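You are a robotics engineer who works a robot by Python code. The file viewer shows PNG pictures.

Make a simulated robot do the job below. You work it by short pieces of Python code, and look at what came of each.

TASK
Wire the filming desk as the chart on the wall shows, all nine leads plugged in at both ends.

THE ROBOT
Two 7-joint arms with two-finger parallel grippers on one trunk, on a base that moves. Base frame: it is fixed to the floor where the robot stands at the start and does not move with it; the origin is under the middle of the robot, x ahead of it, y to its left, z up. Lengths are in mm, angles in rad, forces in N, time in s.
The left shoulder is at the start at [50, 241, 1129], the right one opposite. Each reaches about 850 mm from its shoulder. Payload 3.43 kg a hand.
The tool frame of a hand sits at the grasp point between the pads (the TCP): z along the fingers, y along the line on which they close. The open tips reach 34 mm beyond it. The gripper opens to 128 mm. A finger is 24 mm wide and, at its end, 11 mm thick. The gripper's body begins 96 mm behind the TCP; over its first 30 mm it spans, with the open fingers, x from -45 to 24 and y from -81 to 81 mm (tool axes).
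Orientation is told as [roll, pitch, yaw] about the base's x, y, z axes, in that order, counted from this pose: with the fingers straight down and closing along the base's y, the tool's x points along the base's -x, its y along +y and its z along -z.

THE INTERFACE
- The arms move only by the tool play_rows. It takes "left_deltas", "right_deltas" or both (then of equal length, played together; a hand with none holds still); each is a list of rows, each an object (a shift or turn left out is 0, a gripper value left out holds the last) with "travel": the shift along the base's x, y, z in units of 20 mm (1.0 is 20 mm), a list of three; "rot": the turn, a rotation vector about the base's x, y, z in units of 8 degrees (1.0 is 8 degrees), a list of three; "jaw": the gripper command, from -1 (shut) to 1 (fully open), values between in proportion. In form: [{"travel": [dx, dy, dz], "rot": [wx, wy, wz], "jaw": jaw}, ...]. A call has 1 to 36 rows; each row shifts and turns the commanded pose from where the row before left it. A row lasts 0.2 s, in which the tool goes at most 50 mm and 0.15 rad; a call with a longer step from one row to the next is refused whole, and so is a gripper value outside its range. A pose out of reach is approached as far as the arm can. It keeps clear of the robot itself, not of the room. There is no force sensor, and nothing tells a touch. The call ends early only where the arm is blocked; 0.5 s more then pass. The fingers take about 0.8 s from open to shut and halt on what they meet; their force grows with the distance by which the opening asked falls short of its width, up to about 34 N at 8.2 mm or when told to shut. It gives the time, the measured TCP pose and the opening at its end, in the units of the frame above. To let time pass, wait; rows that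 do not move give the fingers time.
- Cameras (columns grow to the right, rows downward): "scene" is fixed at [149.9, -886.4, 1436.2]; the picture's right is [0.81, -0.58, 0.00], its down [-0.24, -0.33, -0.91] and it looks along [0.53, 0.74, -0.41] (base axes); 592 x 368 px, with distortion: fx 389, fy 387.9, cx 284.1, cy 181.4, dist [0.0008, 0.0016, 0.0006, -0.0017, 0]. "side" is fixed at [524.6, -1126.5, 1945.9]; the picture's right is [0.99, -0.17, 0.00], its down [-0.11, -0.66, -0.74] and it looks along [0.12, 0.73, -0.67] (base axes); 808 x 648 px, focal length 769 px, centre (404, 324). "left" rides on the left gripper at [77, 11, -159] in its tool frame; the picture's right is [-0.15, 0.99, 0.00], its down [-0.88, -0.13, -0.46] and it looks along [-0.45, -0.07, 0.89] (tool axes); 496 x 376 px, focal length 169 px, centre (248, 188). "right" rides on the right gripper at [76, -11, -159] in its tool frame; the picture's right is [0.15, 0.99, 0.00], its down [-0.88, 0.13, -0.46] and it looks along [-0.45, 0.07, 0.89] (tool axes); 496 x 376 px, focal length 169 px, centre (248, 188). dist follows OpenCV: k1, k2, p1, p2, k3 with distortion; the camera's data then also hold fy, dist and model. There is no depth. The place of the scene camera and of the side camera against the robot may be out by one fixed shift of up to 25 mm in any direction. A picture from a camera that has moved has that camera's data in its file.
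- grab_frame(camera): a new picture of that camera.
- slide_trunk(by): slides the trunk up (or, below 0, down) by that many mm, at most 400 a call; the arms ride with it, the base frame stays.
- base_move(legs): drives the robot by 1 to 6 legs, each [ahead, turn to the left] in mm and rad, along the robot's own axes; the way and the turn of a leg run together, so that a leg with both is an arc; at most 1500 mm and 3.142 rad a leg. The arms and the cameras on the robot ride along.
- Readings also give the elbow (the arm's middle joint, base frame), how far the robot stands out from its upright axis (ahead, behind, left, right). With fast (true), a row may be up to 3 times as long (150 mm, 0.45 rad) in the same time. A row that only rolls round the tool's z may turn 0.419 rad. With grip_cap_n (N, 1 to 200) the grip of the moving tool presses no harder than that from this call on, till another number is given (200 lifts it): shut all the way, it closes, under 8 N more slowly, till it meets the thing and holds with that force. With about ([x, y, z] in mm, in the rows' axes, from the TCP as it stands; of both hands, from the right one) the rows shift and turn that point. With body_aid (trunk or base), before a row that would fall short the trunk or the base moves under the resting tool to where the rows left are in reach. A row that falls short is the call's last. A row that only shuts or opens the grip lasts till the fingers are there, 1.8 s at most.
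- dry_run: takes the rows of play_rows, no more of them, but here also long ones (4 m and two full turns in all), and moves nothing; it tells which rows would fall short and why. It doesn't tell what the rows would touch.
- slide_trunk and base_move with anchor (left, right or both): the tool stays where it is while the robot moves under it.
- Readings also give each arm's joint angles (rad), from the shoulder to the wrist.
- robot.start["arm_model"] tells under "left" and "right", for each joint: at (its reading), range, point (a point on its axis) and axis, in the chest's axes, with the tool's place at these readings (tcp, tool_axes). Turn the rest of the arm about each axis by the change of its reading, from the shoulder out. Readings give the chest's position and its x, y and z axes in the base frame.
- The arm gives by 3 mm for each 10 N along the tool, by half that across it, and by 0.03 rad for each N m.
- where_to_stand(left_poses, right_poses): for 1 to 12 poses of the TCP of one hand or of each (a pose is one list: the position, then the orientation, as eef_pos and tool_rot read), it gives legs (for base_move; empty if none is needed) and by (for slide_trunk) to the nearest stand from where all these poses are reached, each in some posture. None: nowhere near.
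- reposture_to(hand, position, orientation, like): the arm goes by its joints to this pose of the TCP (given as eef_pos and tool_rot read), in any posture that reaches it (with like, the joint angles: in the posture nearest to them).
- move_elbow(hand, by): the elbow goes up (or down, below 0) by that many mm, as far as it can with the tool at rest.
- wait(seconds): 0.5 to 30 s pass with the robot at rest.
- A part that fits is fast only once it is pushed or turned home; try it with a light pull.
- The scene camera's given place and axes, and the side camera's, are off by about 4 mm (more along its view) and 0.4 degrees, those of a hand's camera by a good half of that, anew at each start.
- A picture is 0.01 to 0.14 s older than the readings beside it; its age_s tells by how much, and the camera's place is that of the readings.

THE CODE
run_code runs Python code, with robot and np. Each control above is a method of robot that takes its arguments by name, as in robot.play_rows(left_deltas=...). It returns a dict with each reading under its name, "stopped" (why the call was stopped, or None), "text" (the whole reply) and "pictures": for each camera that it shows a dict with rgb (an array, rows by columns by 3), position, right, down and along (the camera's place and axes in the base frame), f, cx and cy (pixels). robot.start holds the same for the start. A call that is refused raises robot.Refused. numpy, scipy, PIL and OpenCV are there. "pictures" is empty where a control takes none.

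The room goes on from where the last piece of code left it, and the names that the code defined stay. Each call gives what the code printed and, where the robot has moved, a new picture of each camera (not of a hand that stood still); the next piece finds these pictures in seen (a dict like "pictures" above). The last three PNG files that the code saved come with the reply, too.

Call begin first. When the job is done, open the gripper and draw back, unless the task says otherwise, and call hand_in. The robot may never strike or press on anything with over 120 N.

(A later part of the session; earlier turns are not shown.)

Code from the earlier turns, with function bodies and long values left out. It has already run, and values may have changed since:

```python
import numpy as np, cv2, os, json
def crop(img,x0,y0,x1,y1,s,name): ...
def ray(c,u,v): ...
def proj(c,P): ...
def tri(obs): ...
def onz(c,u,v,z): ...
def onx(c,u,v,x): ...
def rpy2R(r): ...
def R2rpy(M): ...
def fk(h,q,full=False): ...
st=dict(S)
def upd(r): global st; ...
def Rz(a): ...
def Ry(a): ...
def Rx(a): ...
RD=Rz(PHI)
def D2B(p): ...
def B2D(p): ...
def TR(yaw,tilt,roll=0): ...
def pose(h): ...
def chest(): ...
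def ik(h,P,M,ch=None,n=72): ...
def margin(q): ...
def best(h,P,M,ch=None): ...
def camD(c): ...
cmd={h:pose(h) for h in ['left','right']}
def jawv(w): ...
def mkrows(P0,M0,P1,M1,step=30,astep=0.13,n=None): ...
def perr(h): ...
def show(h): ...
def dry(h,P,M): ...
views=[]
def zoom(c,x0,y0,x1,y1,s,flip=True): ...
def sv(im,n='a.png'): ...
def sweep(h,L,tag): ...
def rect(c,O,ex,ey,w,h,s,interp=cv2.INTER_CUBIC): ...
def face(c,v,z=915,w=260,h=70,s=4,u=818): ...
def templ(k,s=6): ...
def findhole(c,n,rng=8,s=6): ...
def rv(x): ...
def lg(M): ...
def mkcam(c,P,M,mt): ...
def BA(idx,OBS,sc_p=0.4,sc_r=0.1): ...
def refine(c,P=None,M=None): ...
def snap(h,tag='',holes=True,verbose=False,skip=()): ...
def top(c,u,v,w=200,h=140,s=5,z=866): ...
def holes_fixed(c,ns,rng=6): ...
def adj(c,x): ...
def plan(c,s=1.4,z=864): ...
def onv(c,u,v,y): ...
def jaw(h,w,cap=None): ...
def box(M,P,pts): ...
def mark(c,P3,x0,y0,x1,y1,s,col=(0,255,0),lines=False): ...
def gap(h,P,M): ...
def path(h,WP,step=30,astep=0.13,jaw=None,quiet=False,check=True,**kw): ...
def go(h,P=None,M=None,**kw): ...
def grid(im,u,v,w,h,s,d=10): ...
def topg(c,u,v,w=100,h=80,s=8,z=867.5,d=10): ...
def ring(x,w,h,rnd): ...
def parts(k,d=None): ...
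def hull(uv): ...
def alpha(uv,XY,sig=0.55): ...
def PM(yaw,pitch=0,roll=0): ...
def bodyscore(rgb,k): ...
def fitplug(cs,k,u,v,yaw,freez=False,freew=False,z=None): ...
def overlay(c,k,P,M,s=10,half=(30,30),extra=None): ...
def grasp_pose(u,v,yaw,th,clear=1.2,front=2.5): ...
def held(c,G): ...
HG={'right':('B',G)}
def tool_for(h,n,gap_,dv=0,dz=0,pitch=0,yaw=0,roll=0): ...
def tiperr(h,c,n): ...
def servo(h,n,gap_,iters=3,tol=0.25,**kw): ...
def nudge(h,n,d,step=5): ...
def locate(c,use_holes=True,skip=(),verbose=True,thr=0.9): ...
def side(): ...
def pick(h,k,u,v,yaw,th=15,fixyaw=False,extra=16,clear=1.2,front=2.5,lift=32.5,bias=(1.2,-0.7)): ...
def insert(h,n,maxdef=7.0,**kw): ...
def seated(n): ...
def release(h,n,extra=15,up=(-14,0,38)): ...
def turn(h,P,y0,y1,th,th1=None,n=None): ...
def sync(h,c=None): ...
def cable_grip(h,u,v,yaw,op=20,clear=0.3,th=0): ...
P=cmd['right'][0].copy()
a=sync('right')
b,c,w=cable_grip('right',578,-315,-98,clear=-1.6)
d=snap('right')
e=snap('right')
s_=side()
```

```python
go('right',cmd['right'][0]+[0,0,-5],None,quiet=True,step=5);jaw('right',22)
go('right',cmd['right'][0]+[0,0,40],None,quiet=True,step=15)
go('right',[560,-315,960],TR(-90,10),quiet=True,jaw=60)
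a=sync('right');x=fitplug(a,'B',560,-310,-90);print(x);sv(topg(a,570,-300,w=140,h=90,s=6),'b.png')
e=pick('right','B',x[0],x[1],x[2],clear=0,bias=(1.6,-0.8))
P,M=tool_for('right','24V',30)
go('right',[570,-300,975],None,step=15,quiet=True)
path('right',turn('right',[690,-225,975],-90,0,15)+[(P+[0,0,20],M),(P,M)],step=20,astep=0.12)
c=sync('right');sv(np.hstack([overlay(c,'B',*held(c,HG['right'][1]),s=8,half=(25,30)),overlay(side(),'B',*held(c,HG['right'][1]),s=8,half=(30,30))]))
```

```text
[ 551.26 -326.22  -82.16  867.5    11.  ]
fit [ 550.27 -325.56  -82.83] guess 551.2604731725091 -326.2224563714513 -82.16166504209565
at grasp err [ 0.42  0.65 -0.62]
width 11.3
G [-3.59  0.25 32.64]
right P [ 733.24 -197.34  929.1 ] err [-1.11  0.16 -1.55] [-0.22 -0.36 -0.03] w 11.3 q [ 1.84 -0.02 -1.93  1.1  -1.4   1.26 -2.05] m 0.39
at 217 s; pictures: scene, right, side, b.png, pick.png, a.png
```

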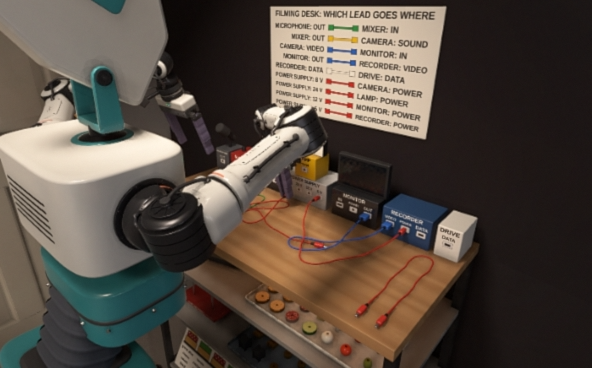

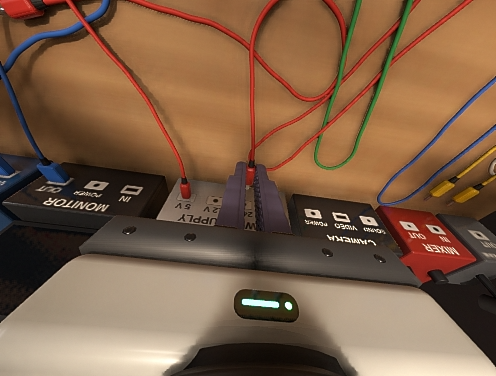

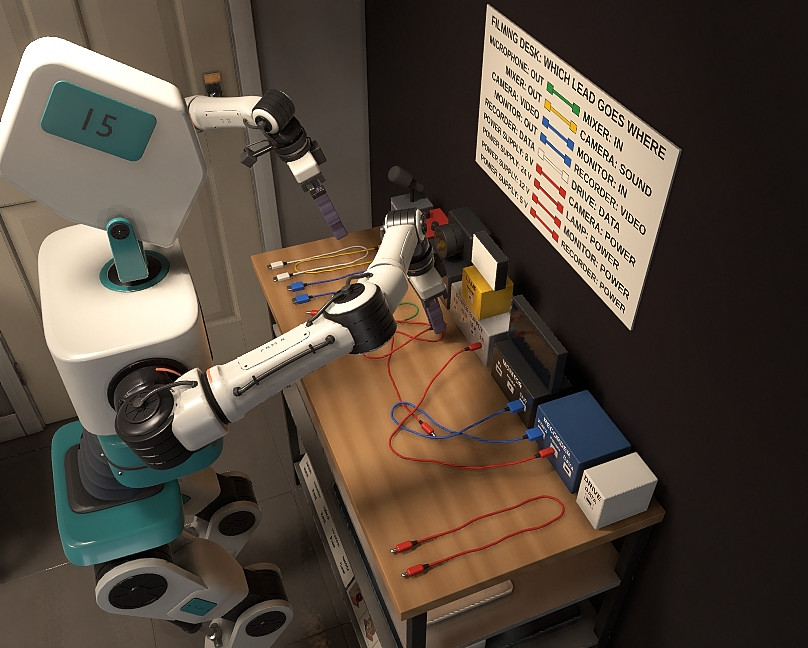

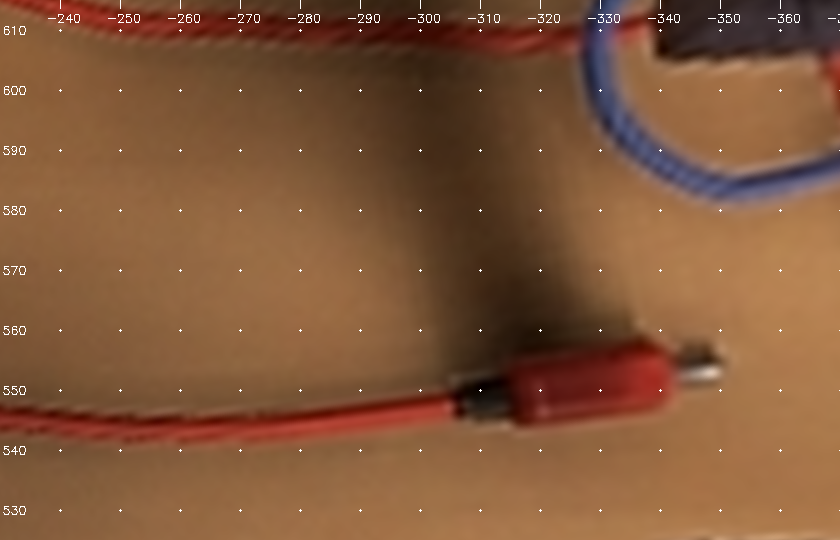

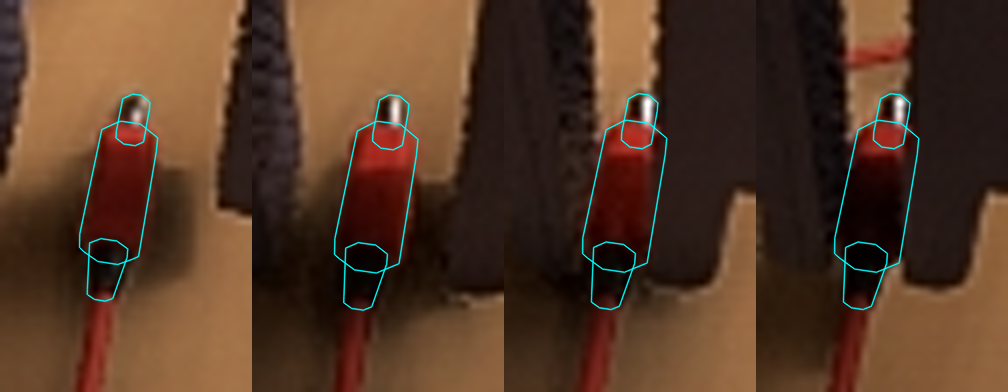

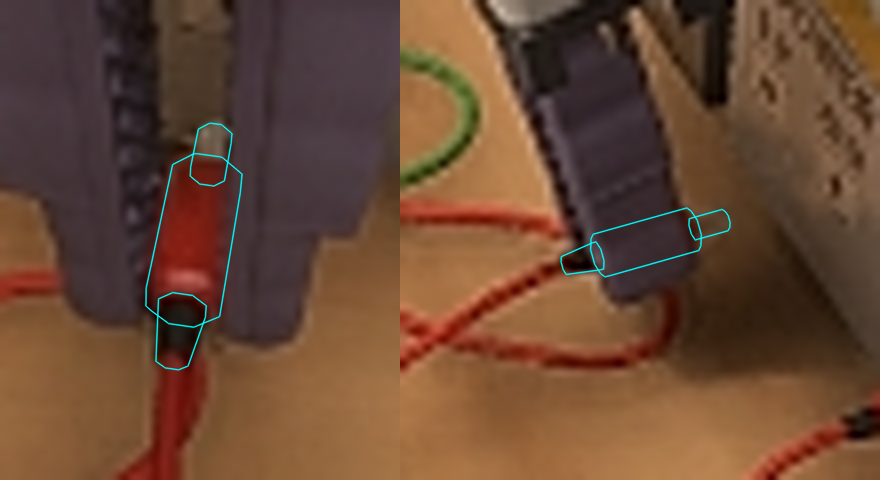

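```python
ok,c=insert('right','24V')
if ok: release('right','24V')
go('right',[690,-260,1030],TR(0,10),quiet=True)
go('right',[680,-290,1030],TR(0,3),quiet=True,jaw=128)
a=sync('right')
sv(topg(a,620,-250,w=440,h=300,s=2.6,d=20))
```

```text
start [-6.69  0.09 -0.87] [-0.06 -0.22  0.21] 7
pre [-3.65 -0.36  0.15] base [-0.42 -0.16 -0.69]
-1.5,-0.0,-0.0|0.2 0.0,0.1,-0.1|0.6 0.8,0.1,-0.1|1.8 1.8,0.0,-0.1|2.6 2.8,0.1,-0.1|3.6 3.8,0.1,-0.1|4.4 4.5,0.1,-0.1|5.6 8.1,0.1,-0.2|4.2 8.6,0.1,-0.2|5.6 8.6,0.1,-0.2|7.4 ypr [-0.11 -1.32 -0.07] w 11.3 HOME
pull [ 8.6   0.05 -0.12] [ 1.09 -0.17 -0.56]
at 229 s; pictures: scene, right, side, seat.png, a.png
```

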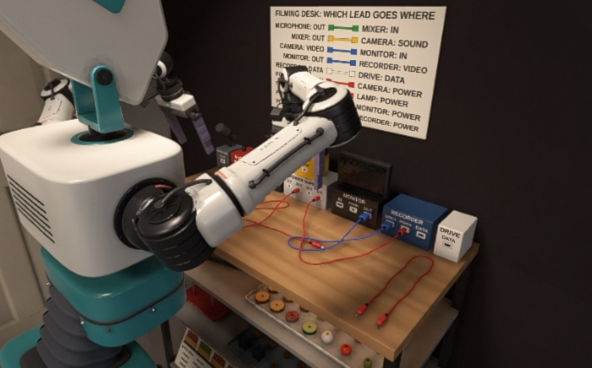

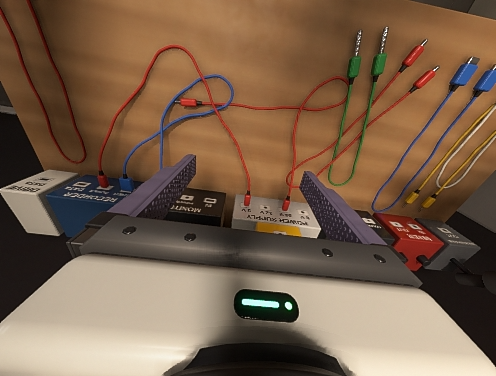

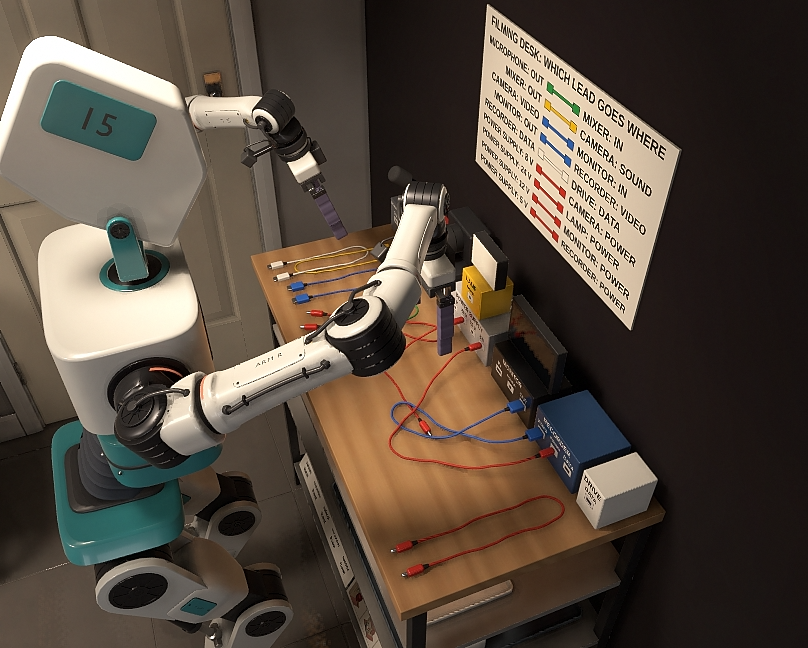

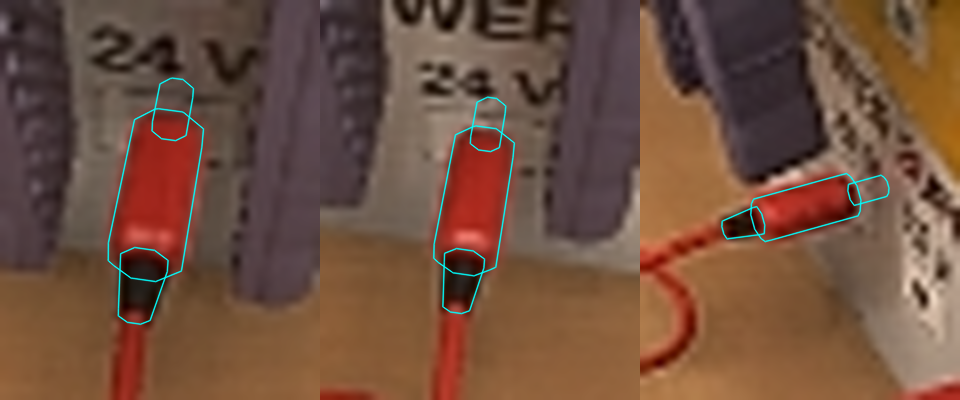

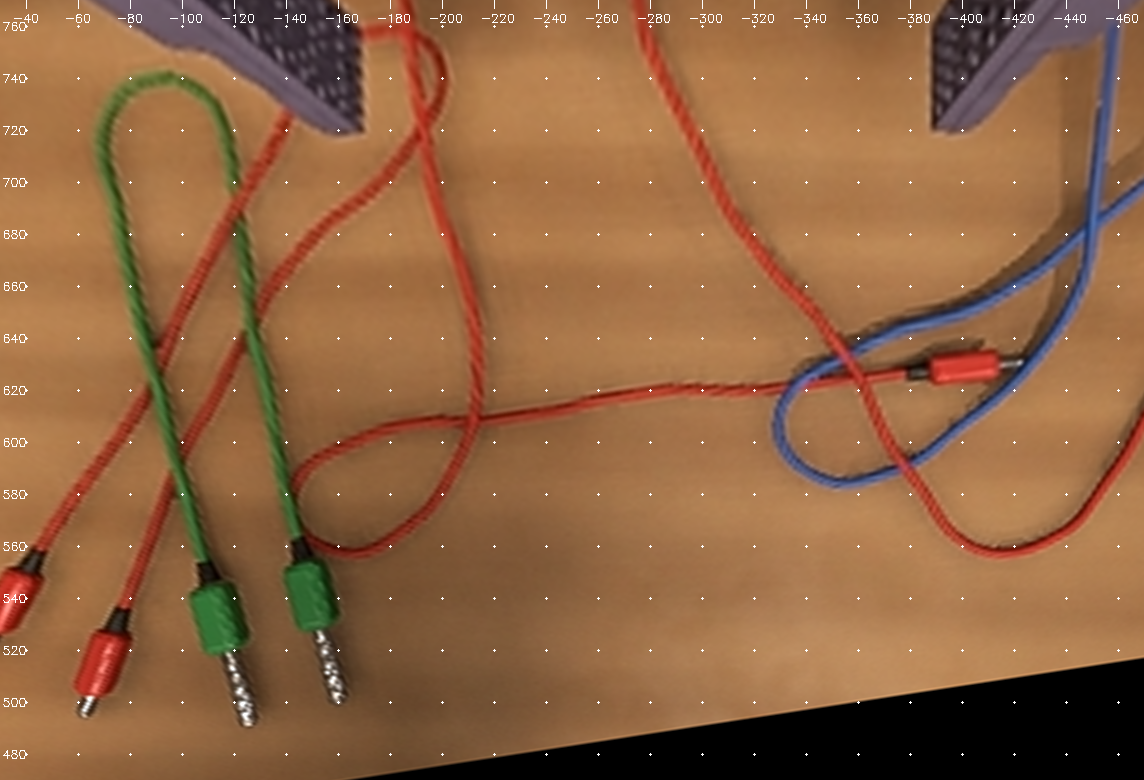

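```python
path('right',turn('right',[620,-298,960],0,-88,3,0),jaw=20,quiet=True)
b,c,w=cable_grip('right',620,-298,-88,clear=-1.6)
if w>1.8:
    path('right',[([620,-290,898],None),([617,-240,903],None),([612,-190,915],None)],step=6)
    d=snap('right');s_=side()
    sv(plan(s_),'b.png')
```

```text
err [-0.08 -0.66 -0.34]
w 2.7
right P [ 612.41 -189.05  914.7 ] err [ 0.41  0.95 -0.3 ] [-0.06  0.06 -0.06] w 2.7 q [ 1.95  0.02 -2.    1.39 -1.1   1.26 -0.38] m 0.42
at 239 s; pictures: scene, right, side, b.png
```

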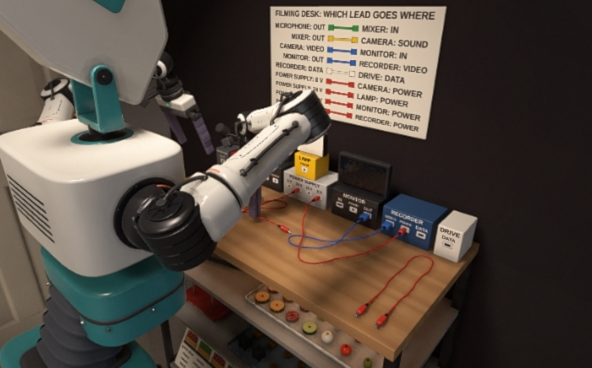

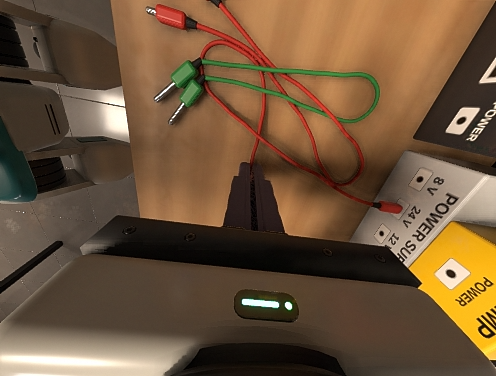

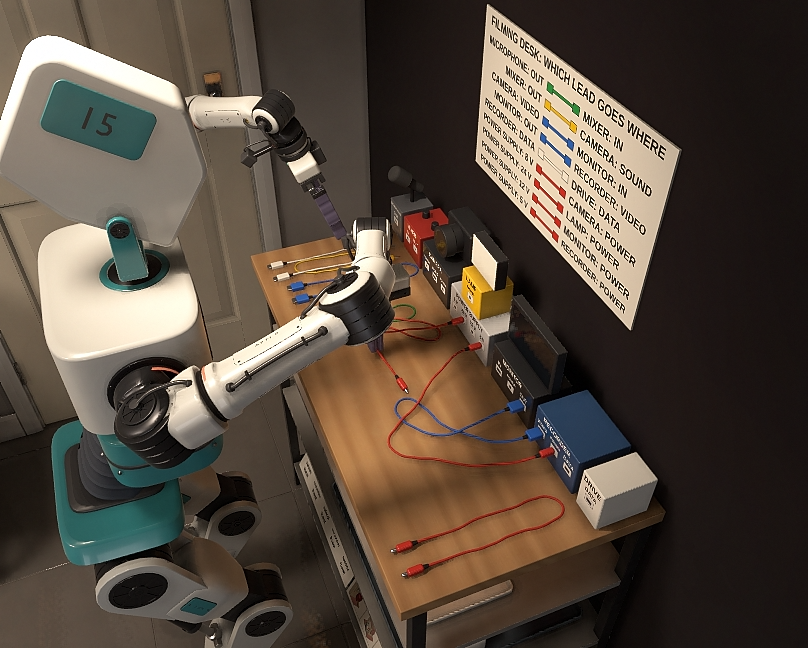

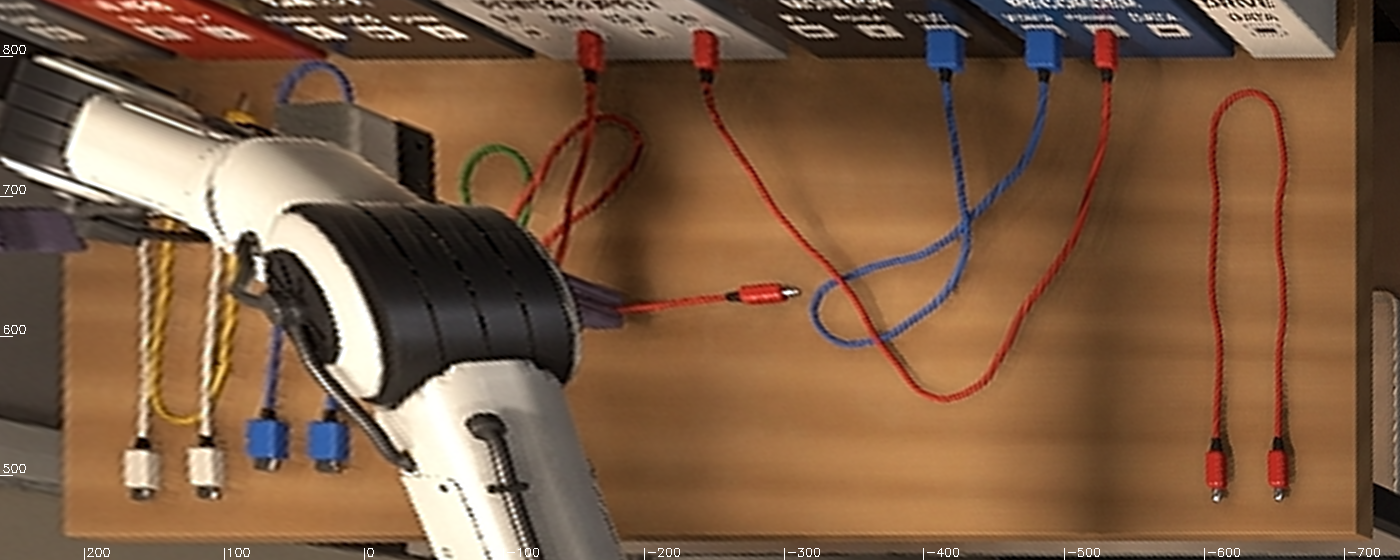

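```python
path('right',[([590,-195,925],TR(-110,0)),([570,-255,920],TR(-118,0)),([572,-262,897],TR(-112,0))],step=8)
jaw('right',22)
go('right',cmd['right'][0]+[0,0,50],None,quiet=True,step=15)
go('right',[660,-260,1020],TR(-45,3),quiet=True,jaw=128);go('right',[680,-260,1030],TR(0,3),quiet=True)
a=sync('right')
sv(topg(a,620,-220,w=440,h=300,s=2.6,d=20))
```

```text
right P [ 572.52 -263.53  896.8 ] err [ 0.52 -1.53 -0.2 ] [-0.03  0.07 -0.19] w 2.7 q [ 2.07  0.22 -2.15  1.75 -1.11  1.08  0.1 ] m 0.42
at 249 s; pictures: scene, right, side, a.png
```

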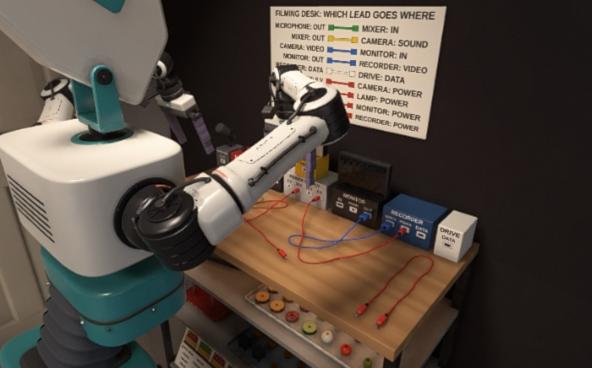

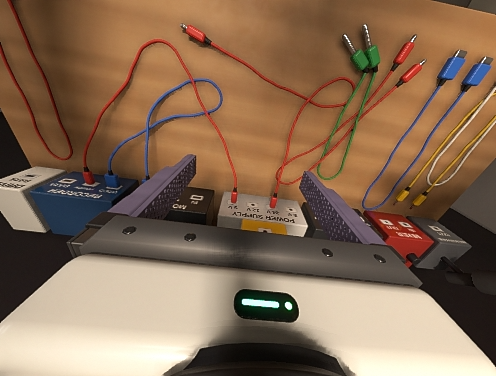

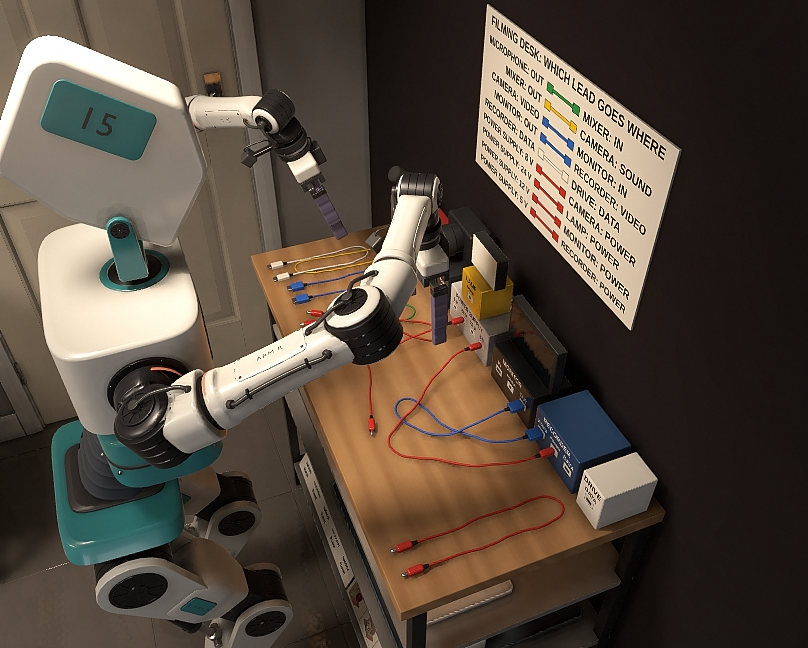

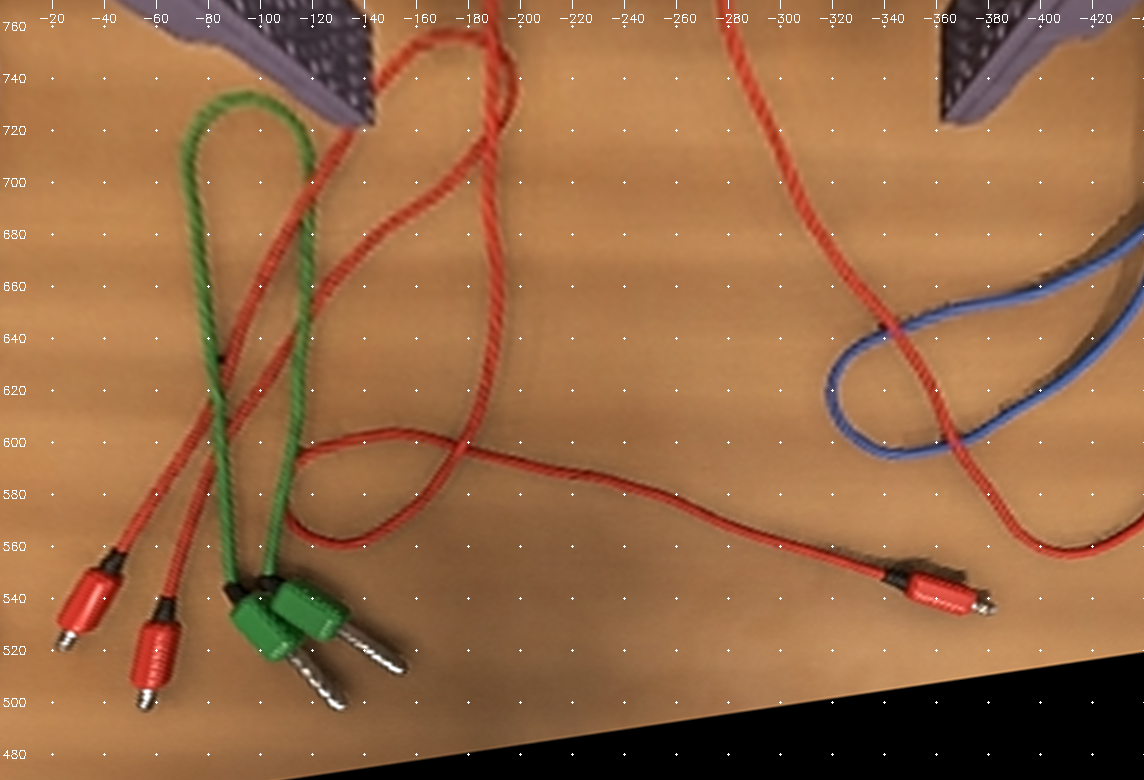

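```python
def flipq(q):
    q=np.array(q,float);wr=lambda a:(a+np.pi)%(2*np.pi)-np.pi
    q[4]=wr(q[4]+np.pi);q[5]=-q[5];q[6]=wr(q[6]+np.pi);return q
def repost(h,P,M,like):
    r=upd(robot.reposture_to(hand=h,position=D2B(P).tolist(),orientation=R2rpy(RD@M).tolist(),like=[float(x) for x in like]))
    cmd[h]=(np.asarray(P,float),M);show(h);return r
def simj(h,q0,q1,n=8):
    cp,cR=chest()
    for t in np.linspace(0,1,n+1):
        P,M=fk(h,q0+(q1-q0)*t);print('%.2f'%t,cR@P+cp,(cR@M)[:,2])
go('right',[560,-520,1060],TR(0,20))
q0=np.array(st['right_joint angles']);q1=flipq(q0);print(q1);simj('right',q0,q1,6)
try: repost('right',*cmd['right'],q1)
except robot.Refused as e: print(e)
```

```text
right P [ 560.99 -518.58 1059.9 ] err [ 0.99  1.42 -0.1 ] [0.32 0.06 0.12] w 127.4 q [ 2.28  1.23 -1.8   2.18 -1.41  1.59 -2.2 ] m 0.34
[ 2.28  1.23 -1.8   2.18  1.73 -1.59  0.95]
0.00 [ 560.6  -520.12 1060.47] [ 0.34  0.01 -0.94]
0.17 [ 526.75 -363.77 1113.16] [ 0.2   0.67 -0.72]
0.33 [ 532.42 -294.66 1244.09] [ 0.22  0.96 -0.16]
0.50 [ 607.94 -330.46 1335.56] [0.54 0.81 0.23]
0.67 [ 690.47 -416.01 1300.51] [0.89 0.45 0.08]
0.83 [ 684.09 -484.58 1169.27] [ 0.86  0.16 -0.48]
1.00 [ 560.58 -520.13 1060.3 ] [ 0.34  0.01 -0.94]
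right P [ 560.89 -519.99 1060.3 ] err [0.89 0.01 0.3 ] [-0.27 -0.17 -0.1 ] w 127.4 q [ 2.22  1.22 -1.72  2.17  1.72 -1.62  0.95] m 0.34
at 258 s; pictures: scene, right, side
```

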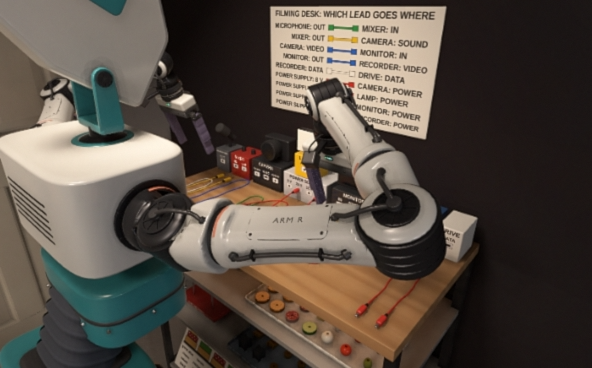

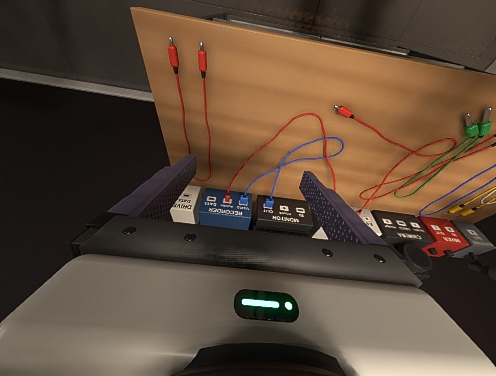

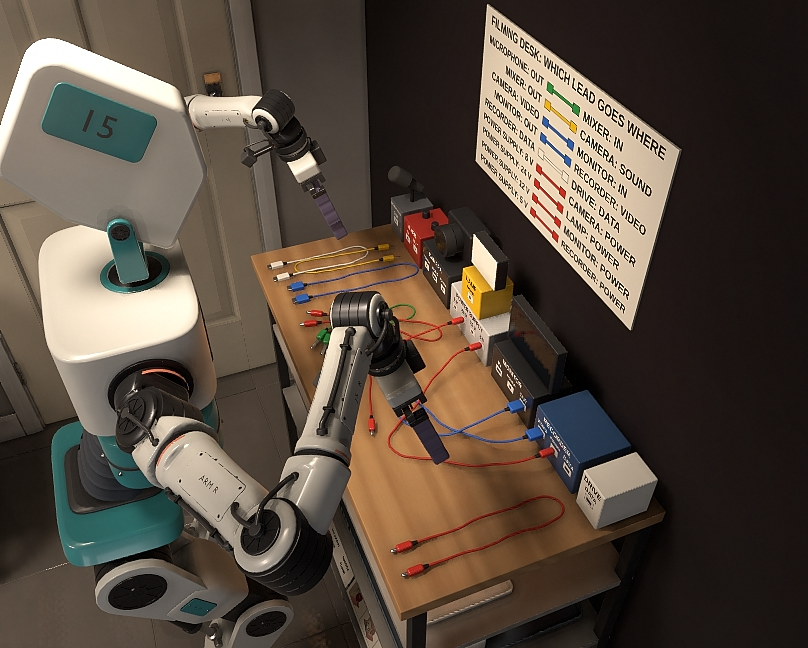

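```python
a=sync('right');x=fitplug([a,views[22]],'B',504,-654.5,180);print(x);xL=fitplug([a,views[22]],'B',504,-610.5,180);print(xL)
path('right',turn('right',[515,-654,985],0,180,20,15),jaw=50)
e=pick('right','B',x[0],x[1],180,clear=0,bias=(1.6,-0.8))
P,M=tool_for('right','12V',30)
go('right',[530,-650,1010],None,step=15,quiet=True)
path('right',turn('right',[640,-470,1030],180,60,15),step=20,astep=0.12)
s1=side()
path('right',turn('right',[690,-300,1000],60,0,15),step=20,astep=0.12)
s2=side();sv(np.vstack([plan(s1,1.0),plan(s2,1.0)]))
```

```text
[ 505.02 -654.83  180.15  867.5    11.  ]
[ 504.37 -611.09  180.28  867.5    11.  ]
right P [ 516.1  -652.27  983.7 ] err [ 1.1   1.73 -1.3 ] [-0.11 -0.22  0.35] w 49.6 q [ 1.92  1.32 -1.73  1.75  1.8  -1.96 -2.67] m 0.04
fit [ 506.41 -654.56  179.98] guess 505.02472663403336 -654.8254535412837 180
at grasp err [ 0.18  0.62 -1.46]
width 10.7
G [-3.71  0.25 31.68]
right P [ 639.24 -469.   1028.  ] err [-0.76  1.   -2.  ] [-0.25  0.34  0.09] w 10.7 q [ 2.06  0.96 -1.8   1.72  1.94 -1.45 -0.3 ] m 0.56
right P [ 689.15 -299.36  999.4 ] err [-0.85  0.64 -0.6 ] [ 0.39 -0.18  0.16] w 10.7 q [ 2.06  0.35 -1.93  1.54  1.8  -1.3   1.13] m 0.63
at 278 s; pictures: scene, right, side, pick.png, a.png
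```

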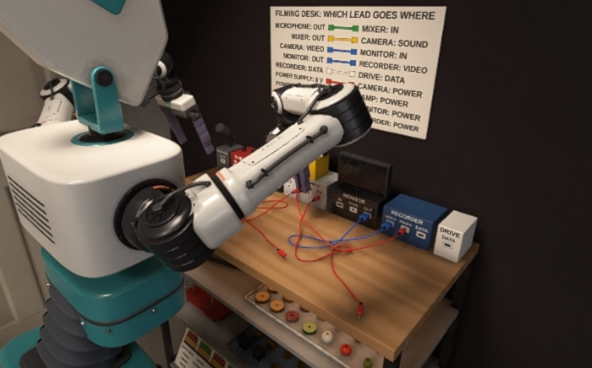

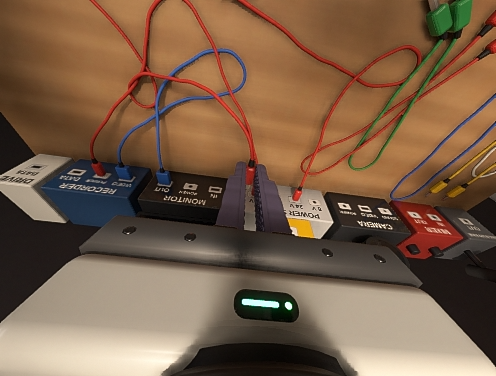

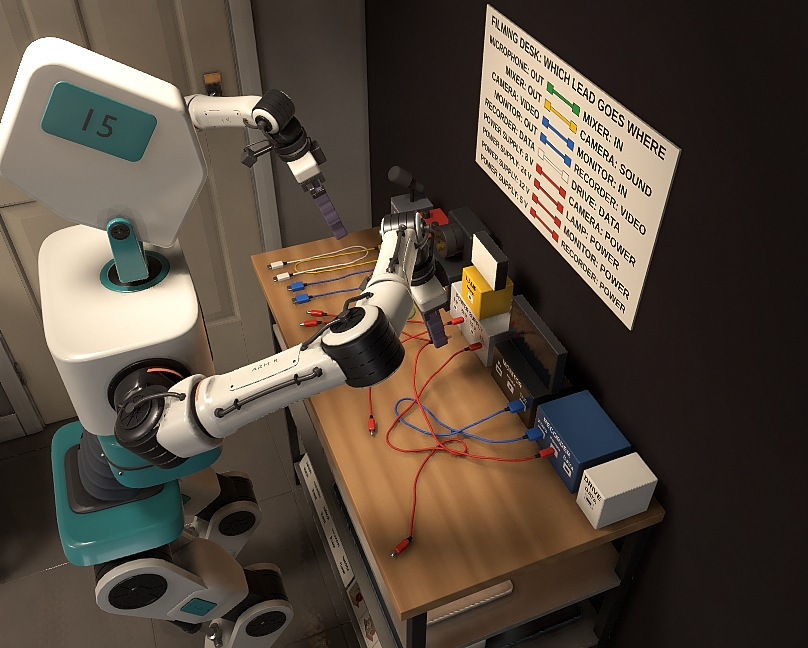

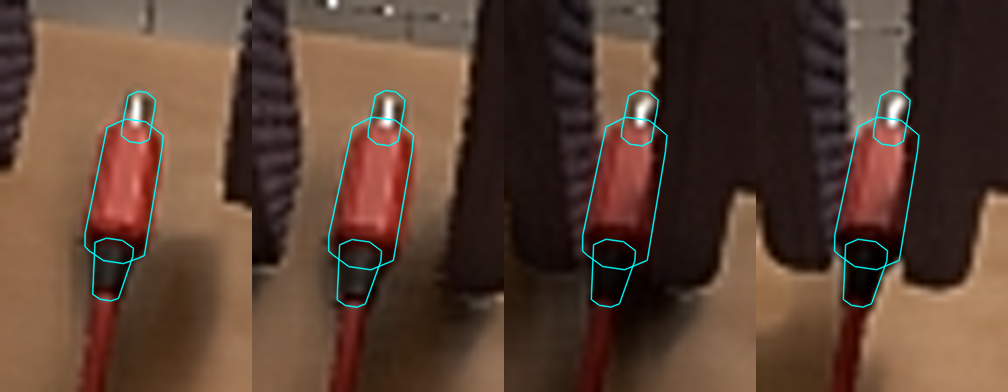

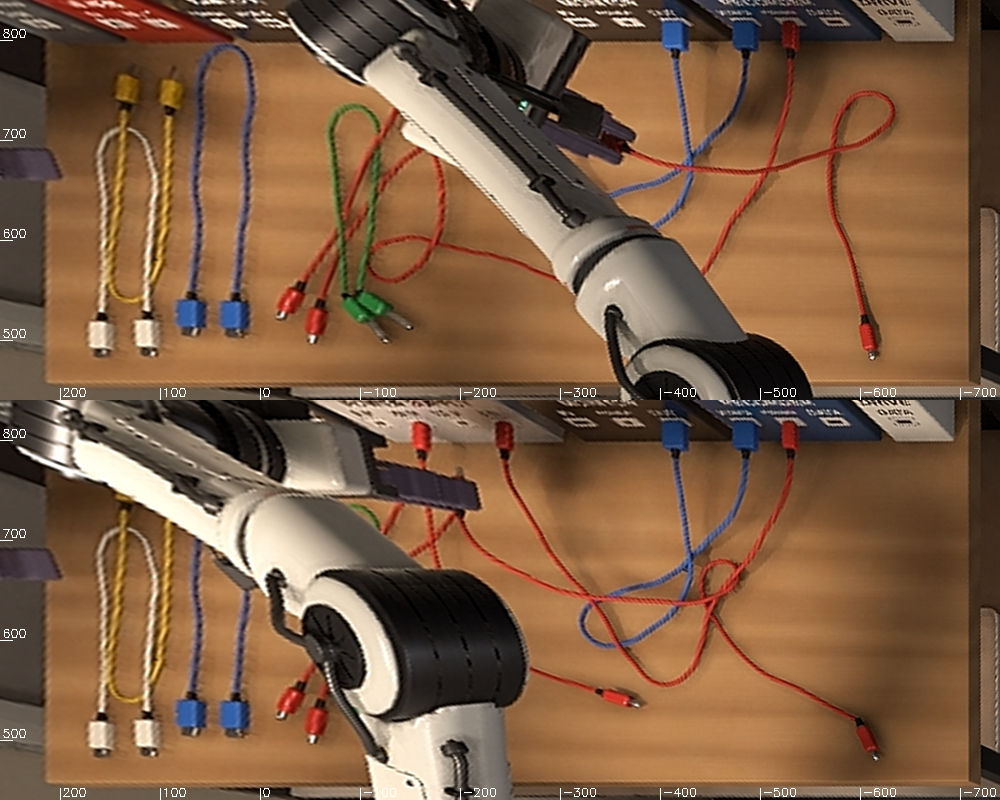

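```python
path('right',[(P+[-10,0,25],M),(P,M)],step=15)
c=sync('right');sv(np.hstack([overlay(c,'B',*held(c,HG['right'][1]),s=8,half=(25,30)),overlay(side(),'B',*held(c,HG['right'][1]),s=8,half=(30,30))]))
ok,c=insert('right','12V')
if ok: release('right','12V',extra=13)
```

```text
right P [ 732.45 -237.81  928.8 ] err [-2.14 -0.38 -0.92] [ 0.33 -0.01  0.  ] w 10.7 q [ 1.88  0.1  -1.97  1.22  1.76 -1.22  1.08] m 0.51
start [-6.27  0.83 -0.87] [-0.    0.16 -0.09] 7
pre [-4.12 -0.35  1.1 ] base [-0.4  0.7 -0.4]
-1.2,-0.5,-0.1|-0.4 0.4,-0.1,1.1|0.1 1.3,-0.1,1.1|1.0 2.2,-0.1,1.1|2.0 3.2,-0.1,1.1|2.9 4.1,-0.0,1.1|3.9 4.7,-0.0,1.1|5.2 8.2,0.0,1.0|3.6 9.0,0.1,1.0|4.8 9.0,0.1,1.0|6.7 ypr [ 0.04 -1.32 -0.21] w 10.7 HOME
pull [8.99 0.09 1.12] [ 1.1  -0.1  -0.51]
at 290 s; pictures: scene, right, side, a.png, seat.png
```

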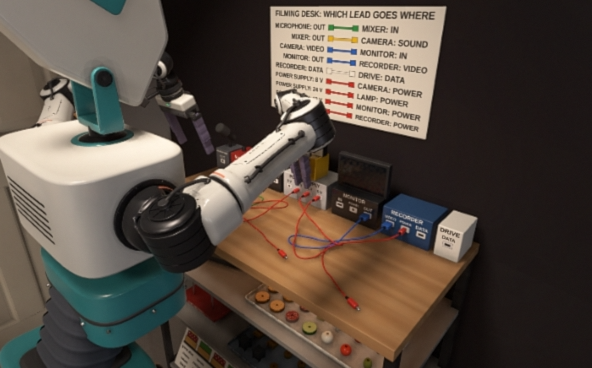

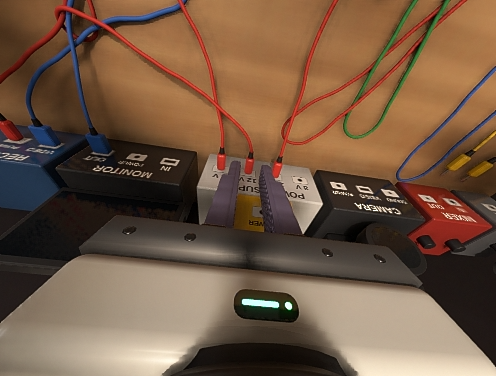

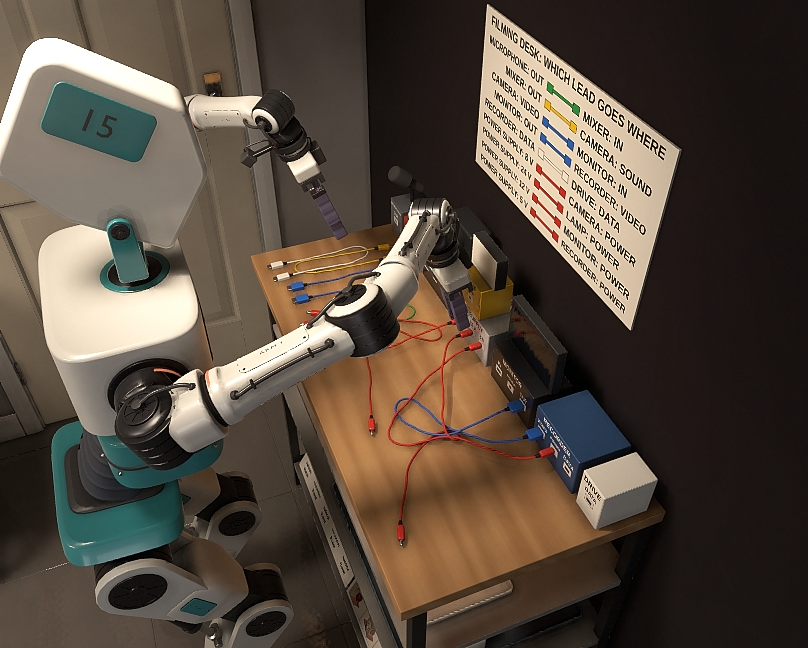

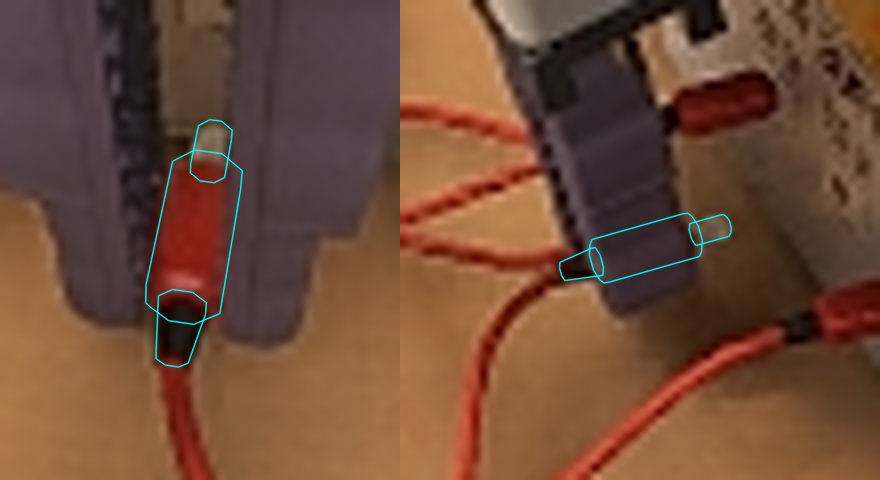

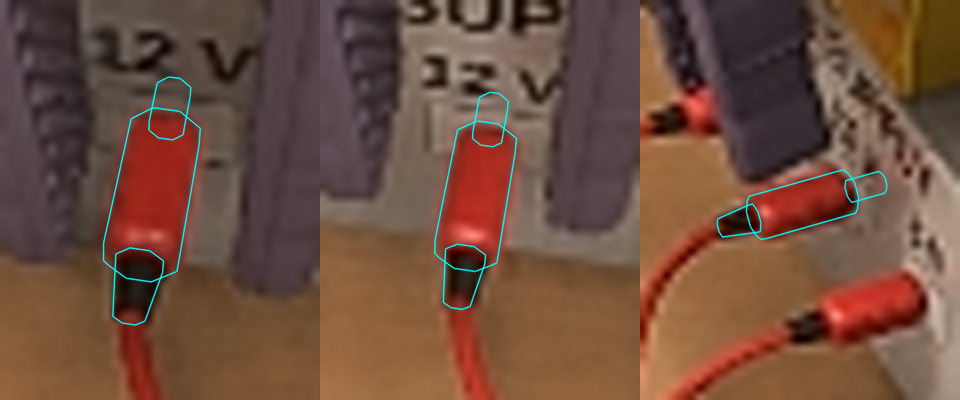

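```python
go('right',[700,-270,1030],TR(0,12),quiet=True)
go('right',[670,-470,1030],TR(0,3),quiet=True,jaw=128)
a=sync('right')
sv(topg(a,620,-450,w=440,h=300,s=2.6,d=20))
```

```text
at 293 s; pictures: scene, right, side, a.png
```

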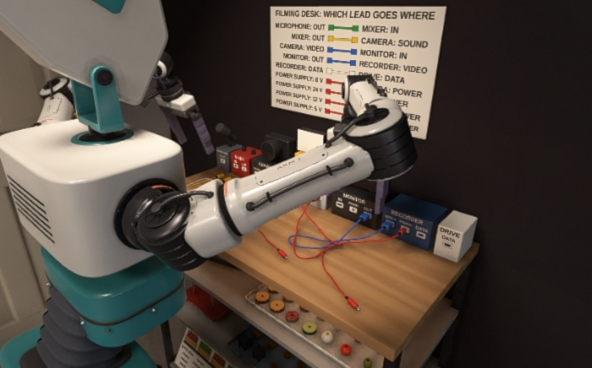

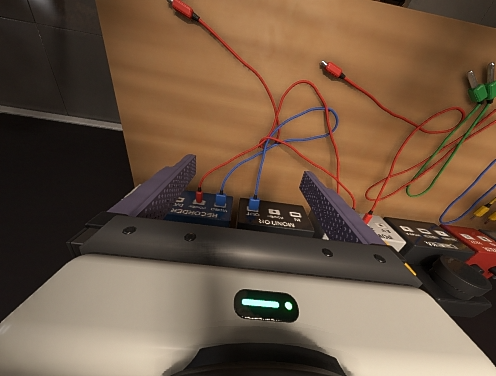

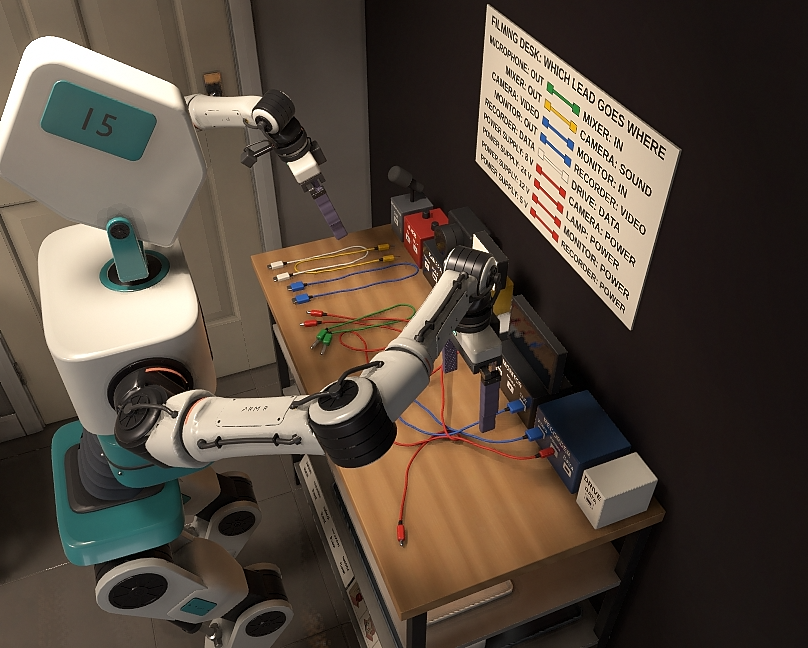

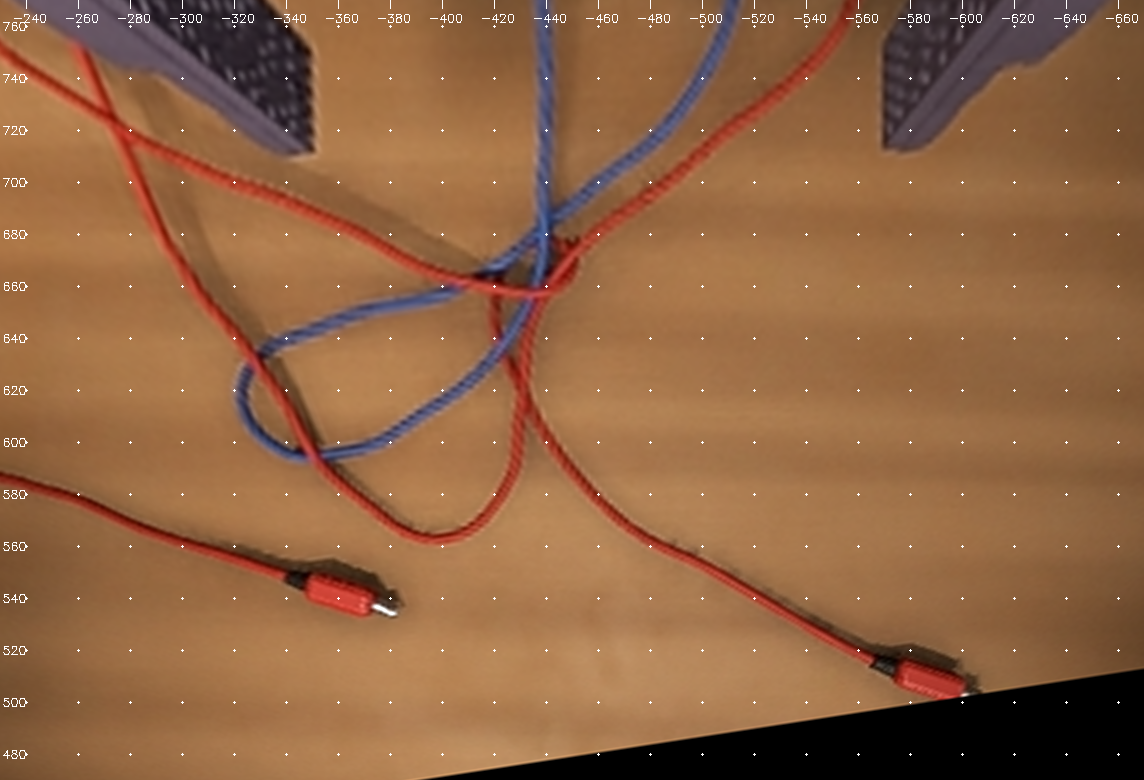

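```python
xa=fitplug(a,'B',541,-360,-107);print(xa)
def flip(h):
    P=[560,-520,1060] if h=='right' else [560,64,1060]
    go(h,P,TR(0,20),quiet=True);q0=np.array(st[h+'_joint angles']);repost(h,*cmd[h],flipq(q0))
flip('right')
path('right',turn('right',[545,-355,975],0,-107,20,15),jaw=50,quiet=True)
e=pick('right','B',xa[0],xa[1],xa[2],clear=0,bias=(1.6,-1.1))
P,M=tool_for('right','lamp',30)
go('right',[560,-345,1000],None,step=15,quiet=True)
path('right',turn('right',[670,-250,1020],-107,0,15)+[(P+[-10,0,10],M),(P,M)],step=20,astep=0.12)
c=sync('right');print(c['nh']);sv(np.hstack([overlay(c,'B',*held(c,HG['right'][1]),s=8,half=(25,30)),overlay(side(),'B',*held(c,HG['right'][1]),s=8,half=(30,30))]))
```

```text
[ 541.78 -361.01 -108.12  867.5    11.  ]
right P [ 559.43 -519.16 1060.  ] err [-0.57  0.84  0.  ] [ 0.22  0.18 -0.21] w 128.1 q [ 2.29  1.23 -1.81  2.18 -1.41  1.59 -2.19] m 0.33
fit [ 542.38 -358.68 -106.74] guess 541.7819142759379 -361.0131647454744 -108.12263351917079
at grasp err [ 0.58 -0.07 -0.67]
width 10.9
G [-3.18  0.25 32.88]
right P [ 733.48 -216.33 1002.5 ] err [-1.26  1.1  -1.42] [0.22 0.1  0.15] w 10.8 q [ 1.86  0.06 -1.72  1.11 -1.48  1.45 -2.1 ] m 0.46
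5
at 316 s; pictures: scene, right, side, pick.png, a.png
```

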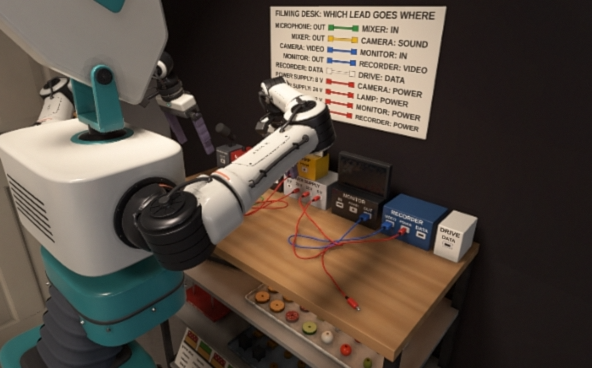

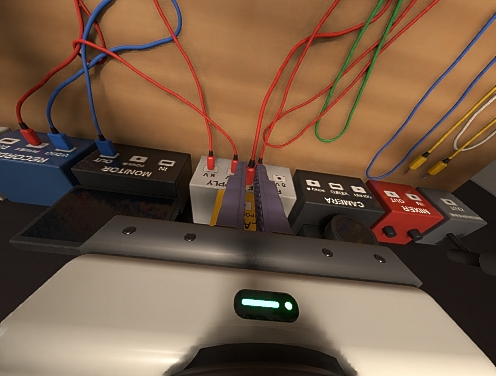

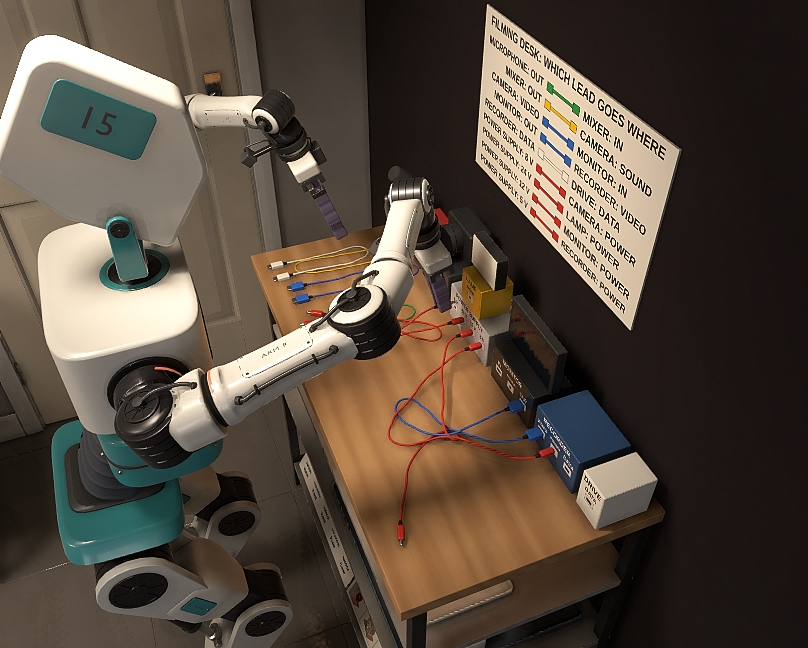

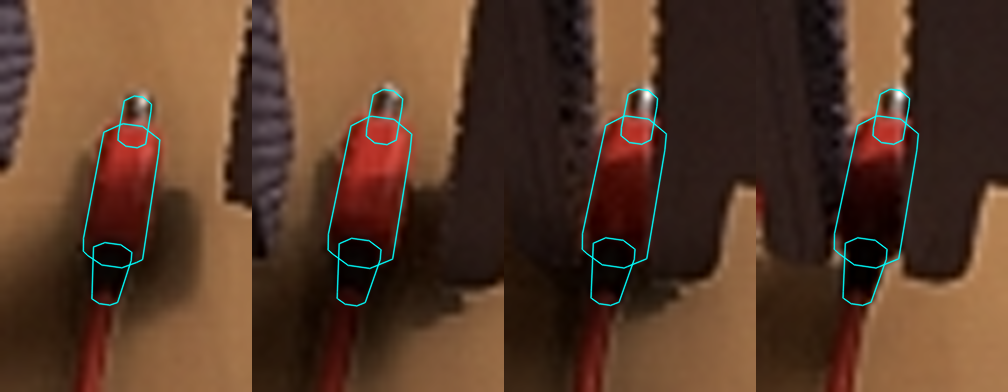

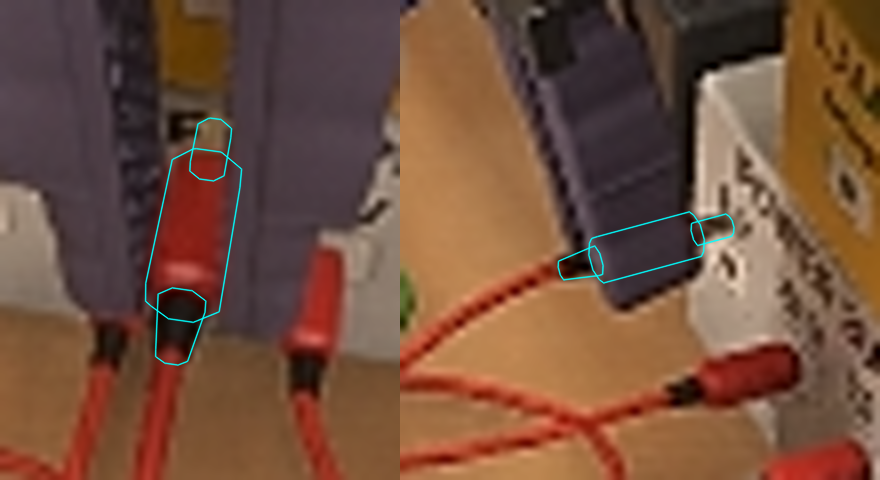

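```python
ok,c=insert('right','lamp')
if ok: release('right','lamp')
```

```text
start [-6.31 -0.28  0.99] [ 0.11  0.22 -0.11] 5
pre [-4.22  0.26 -0.32] base [-0.55 -0.15  0.69]
-1.6,0.5,-0.6|0.1 0.2,0.0,-0.6|-0.0 1.6,0.0,-0.6|0.5 2.8,0.1,-0.7|1.2 3.3,0.2,-0.7|2.6 4.0,0.1,-0.7|3.8 6.8,-0.0,-0.7|3.0 8.7,0.1,-0.7|3.1 8.7,0.0,-0.8|5.0 ypr [ 0.03 -1.03 -0.33] w 10.8 HOME
pull [ 8.71  0.15 -0.64] [ 1.24  0.13 -0.42]
at 326 s; pictures: scene, right, side, seat.png
```

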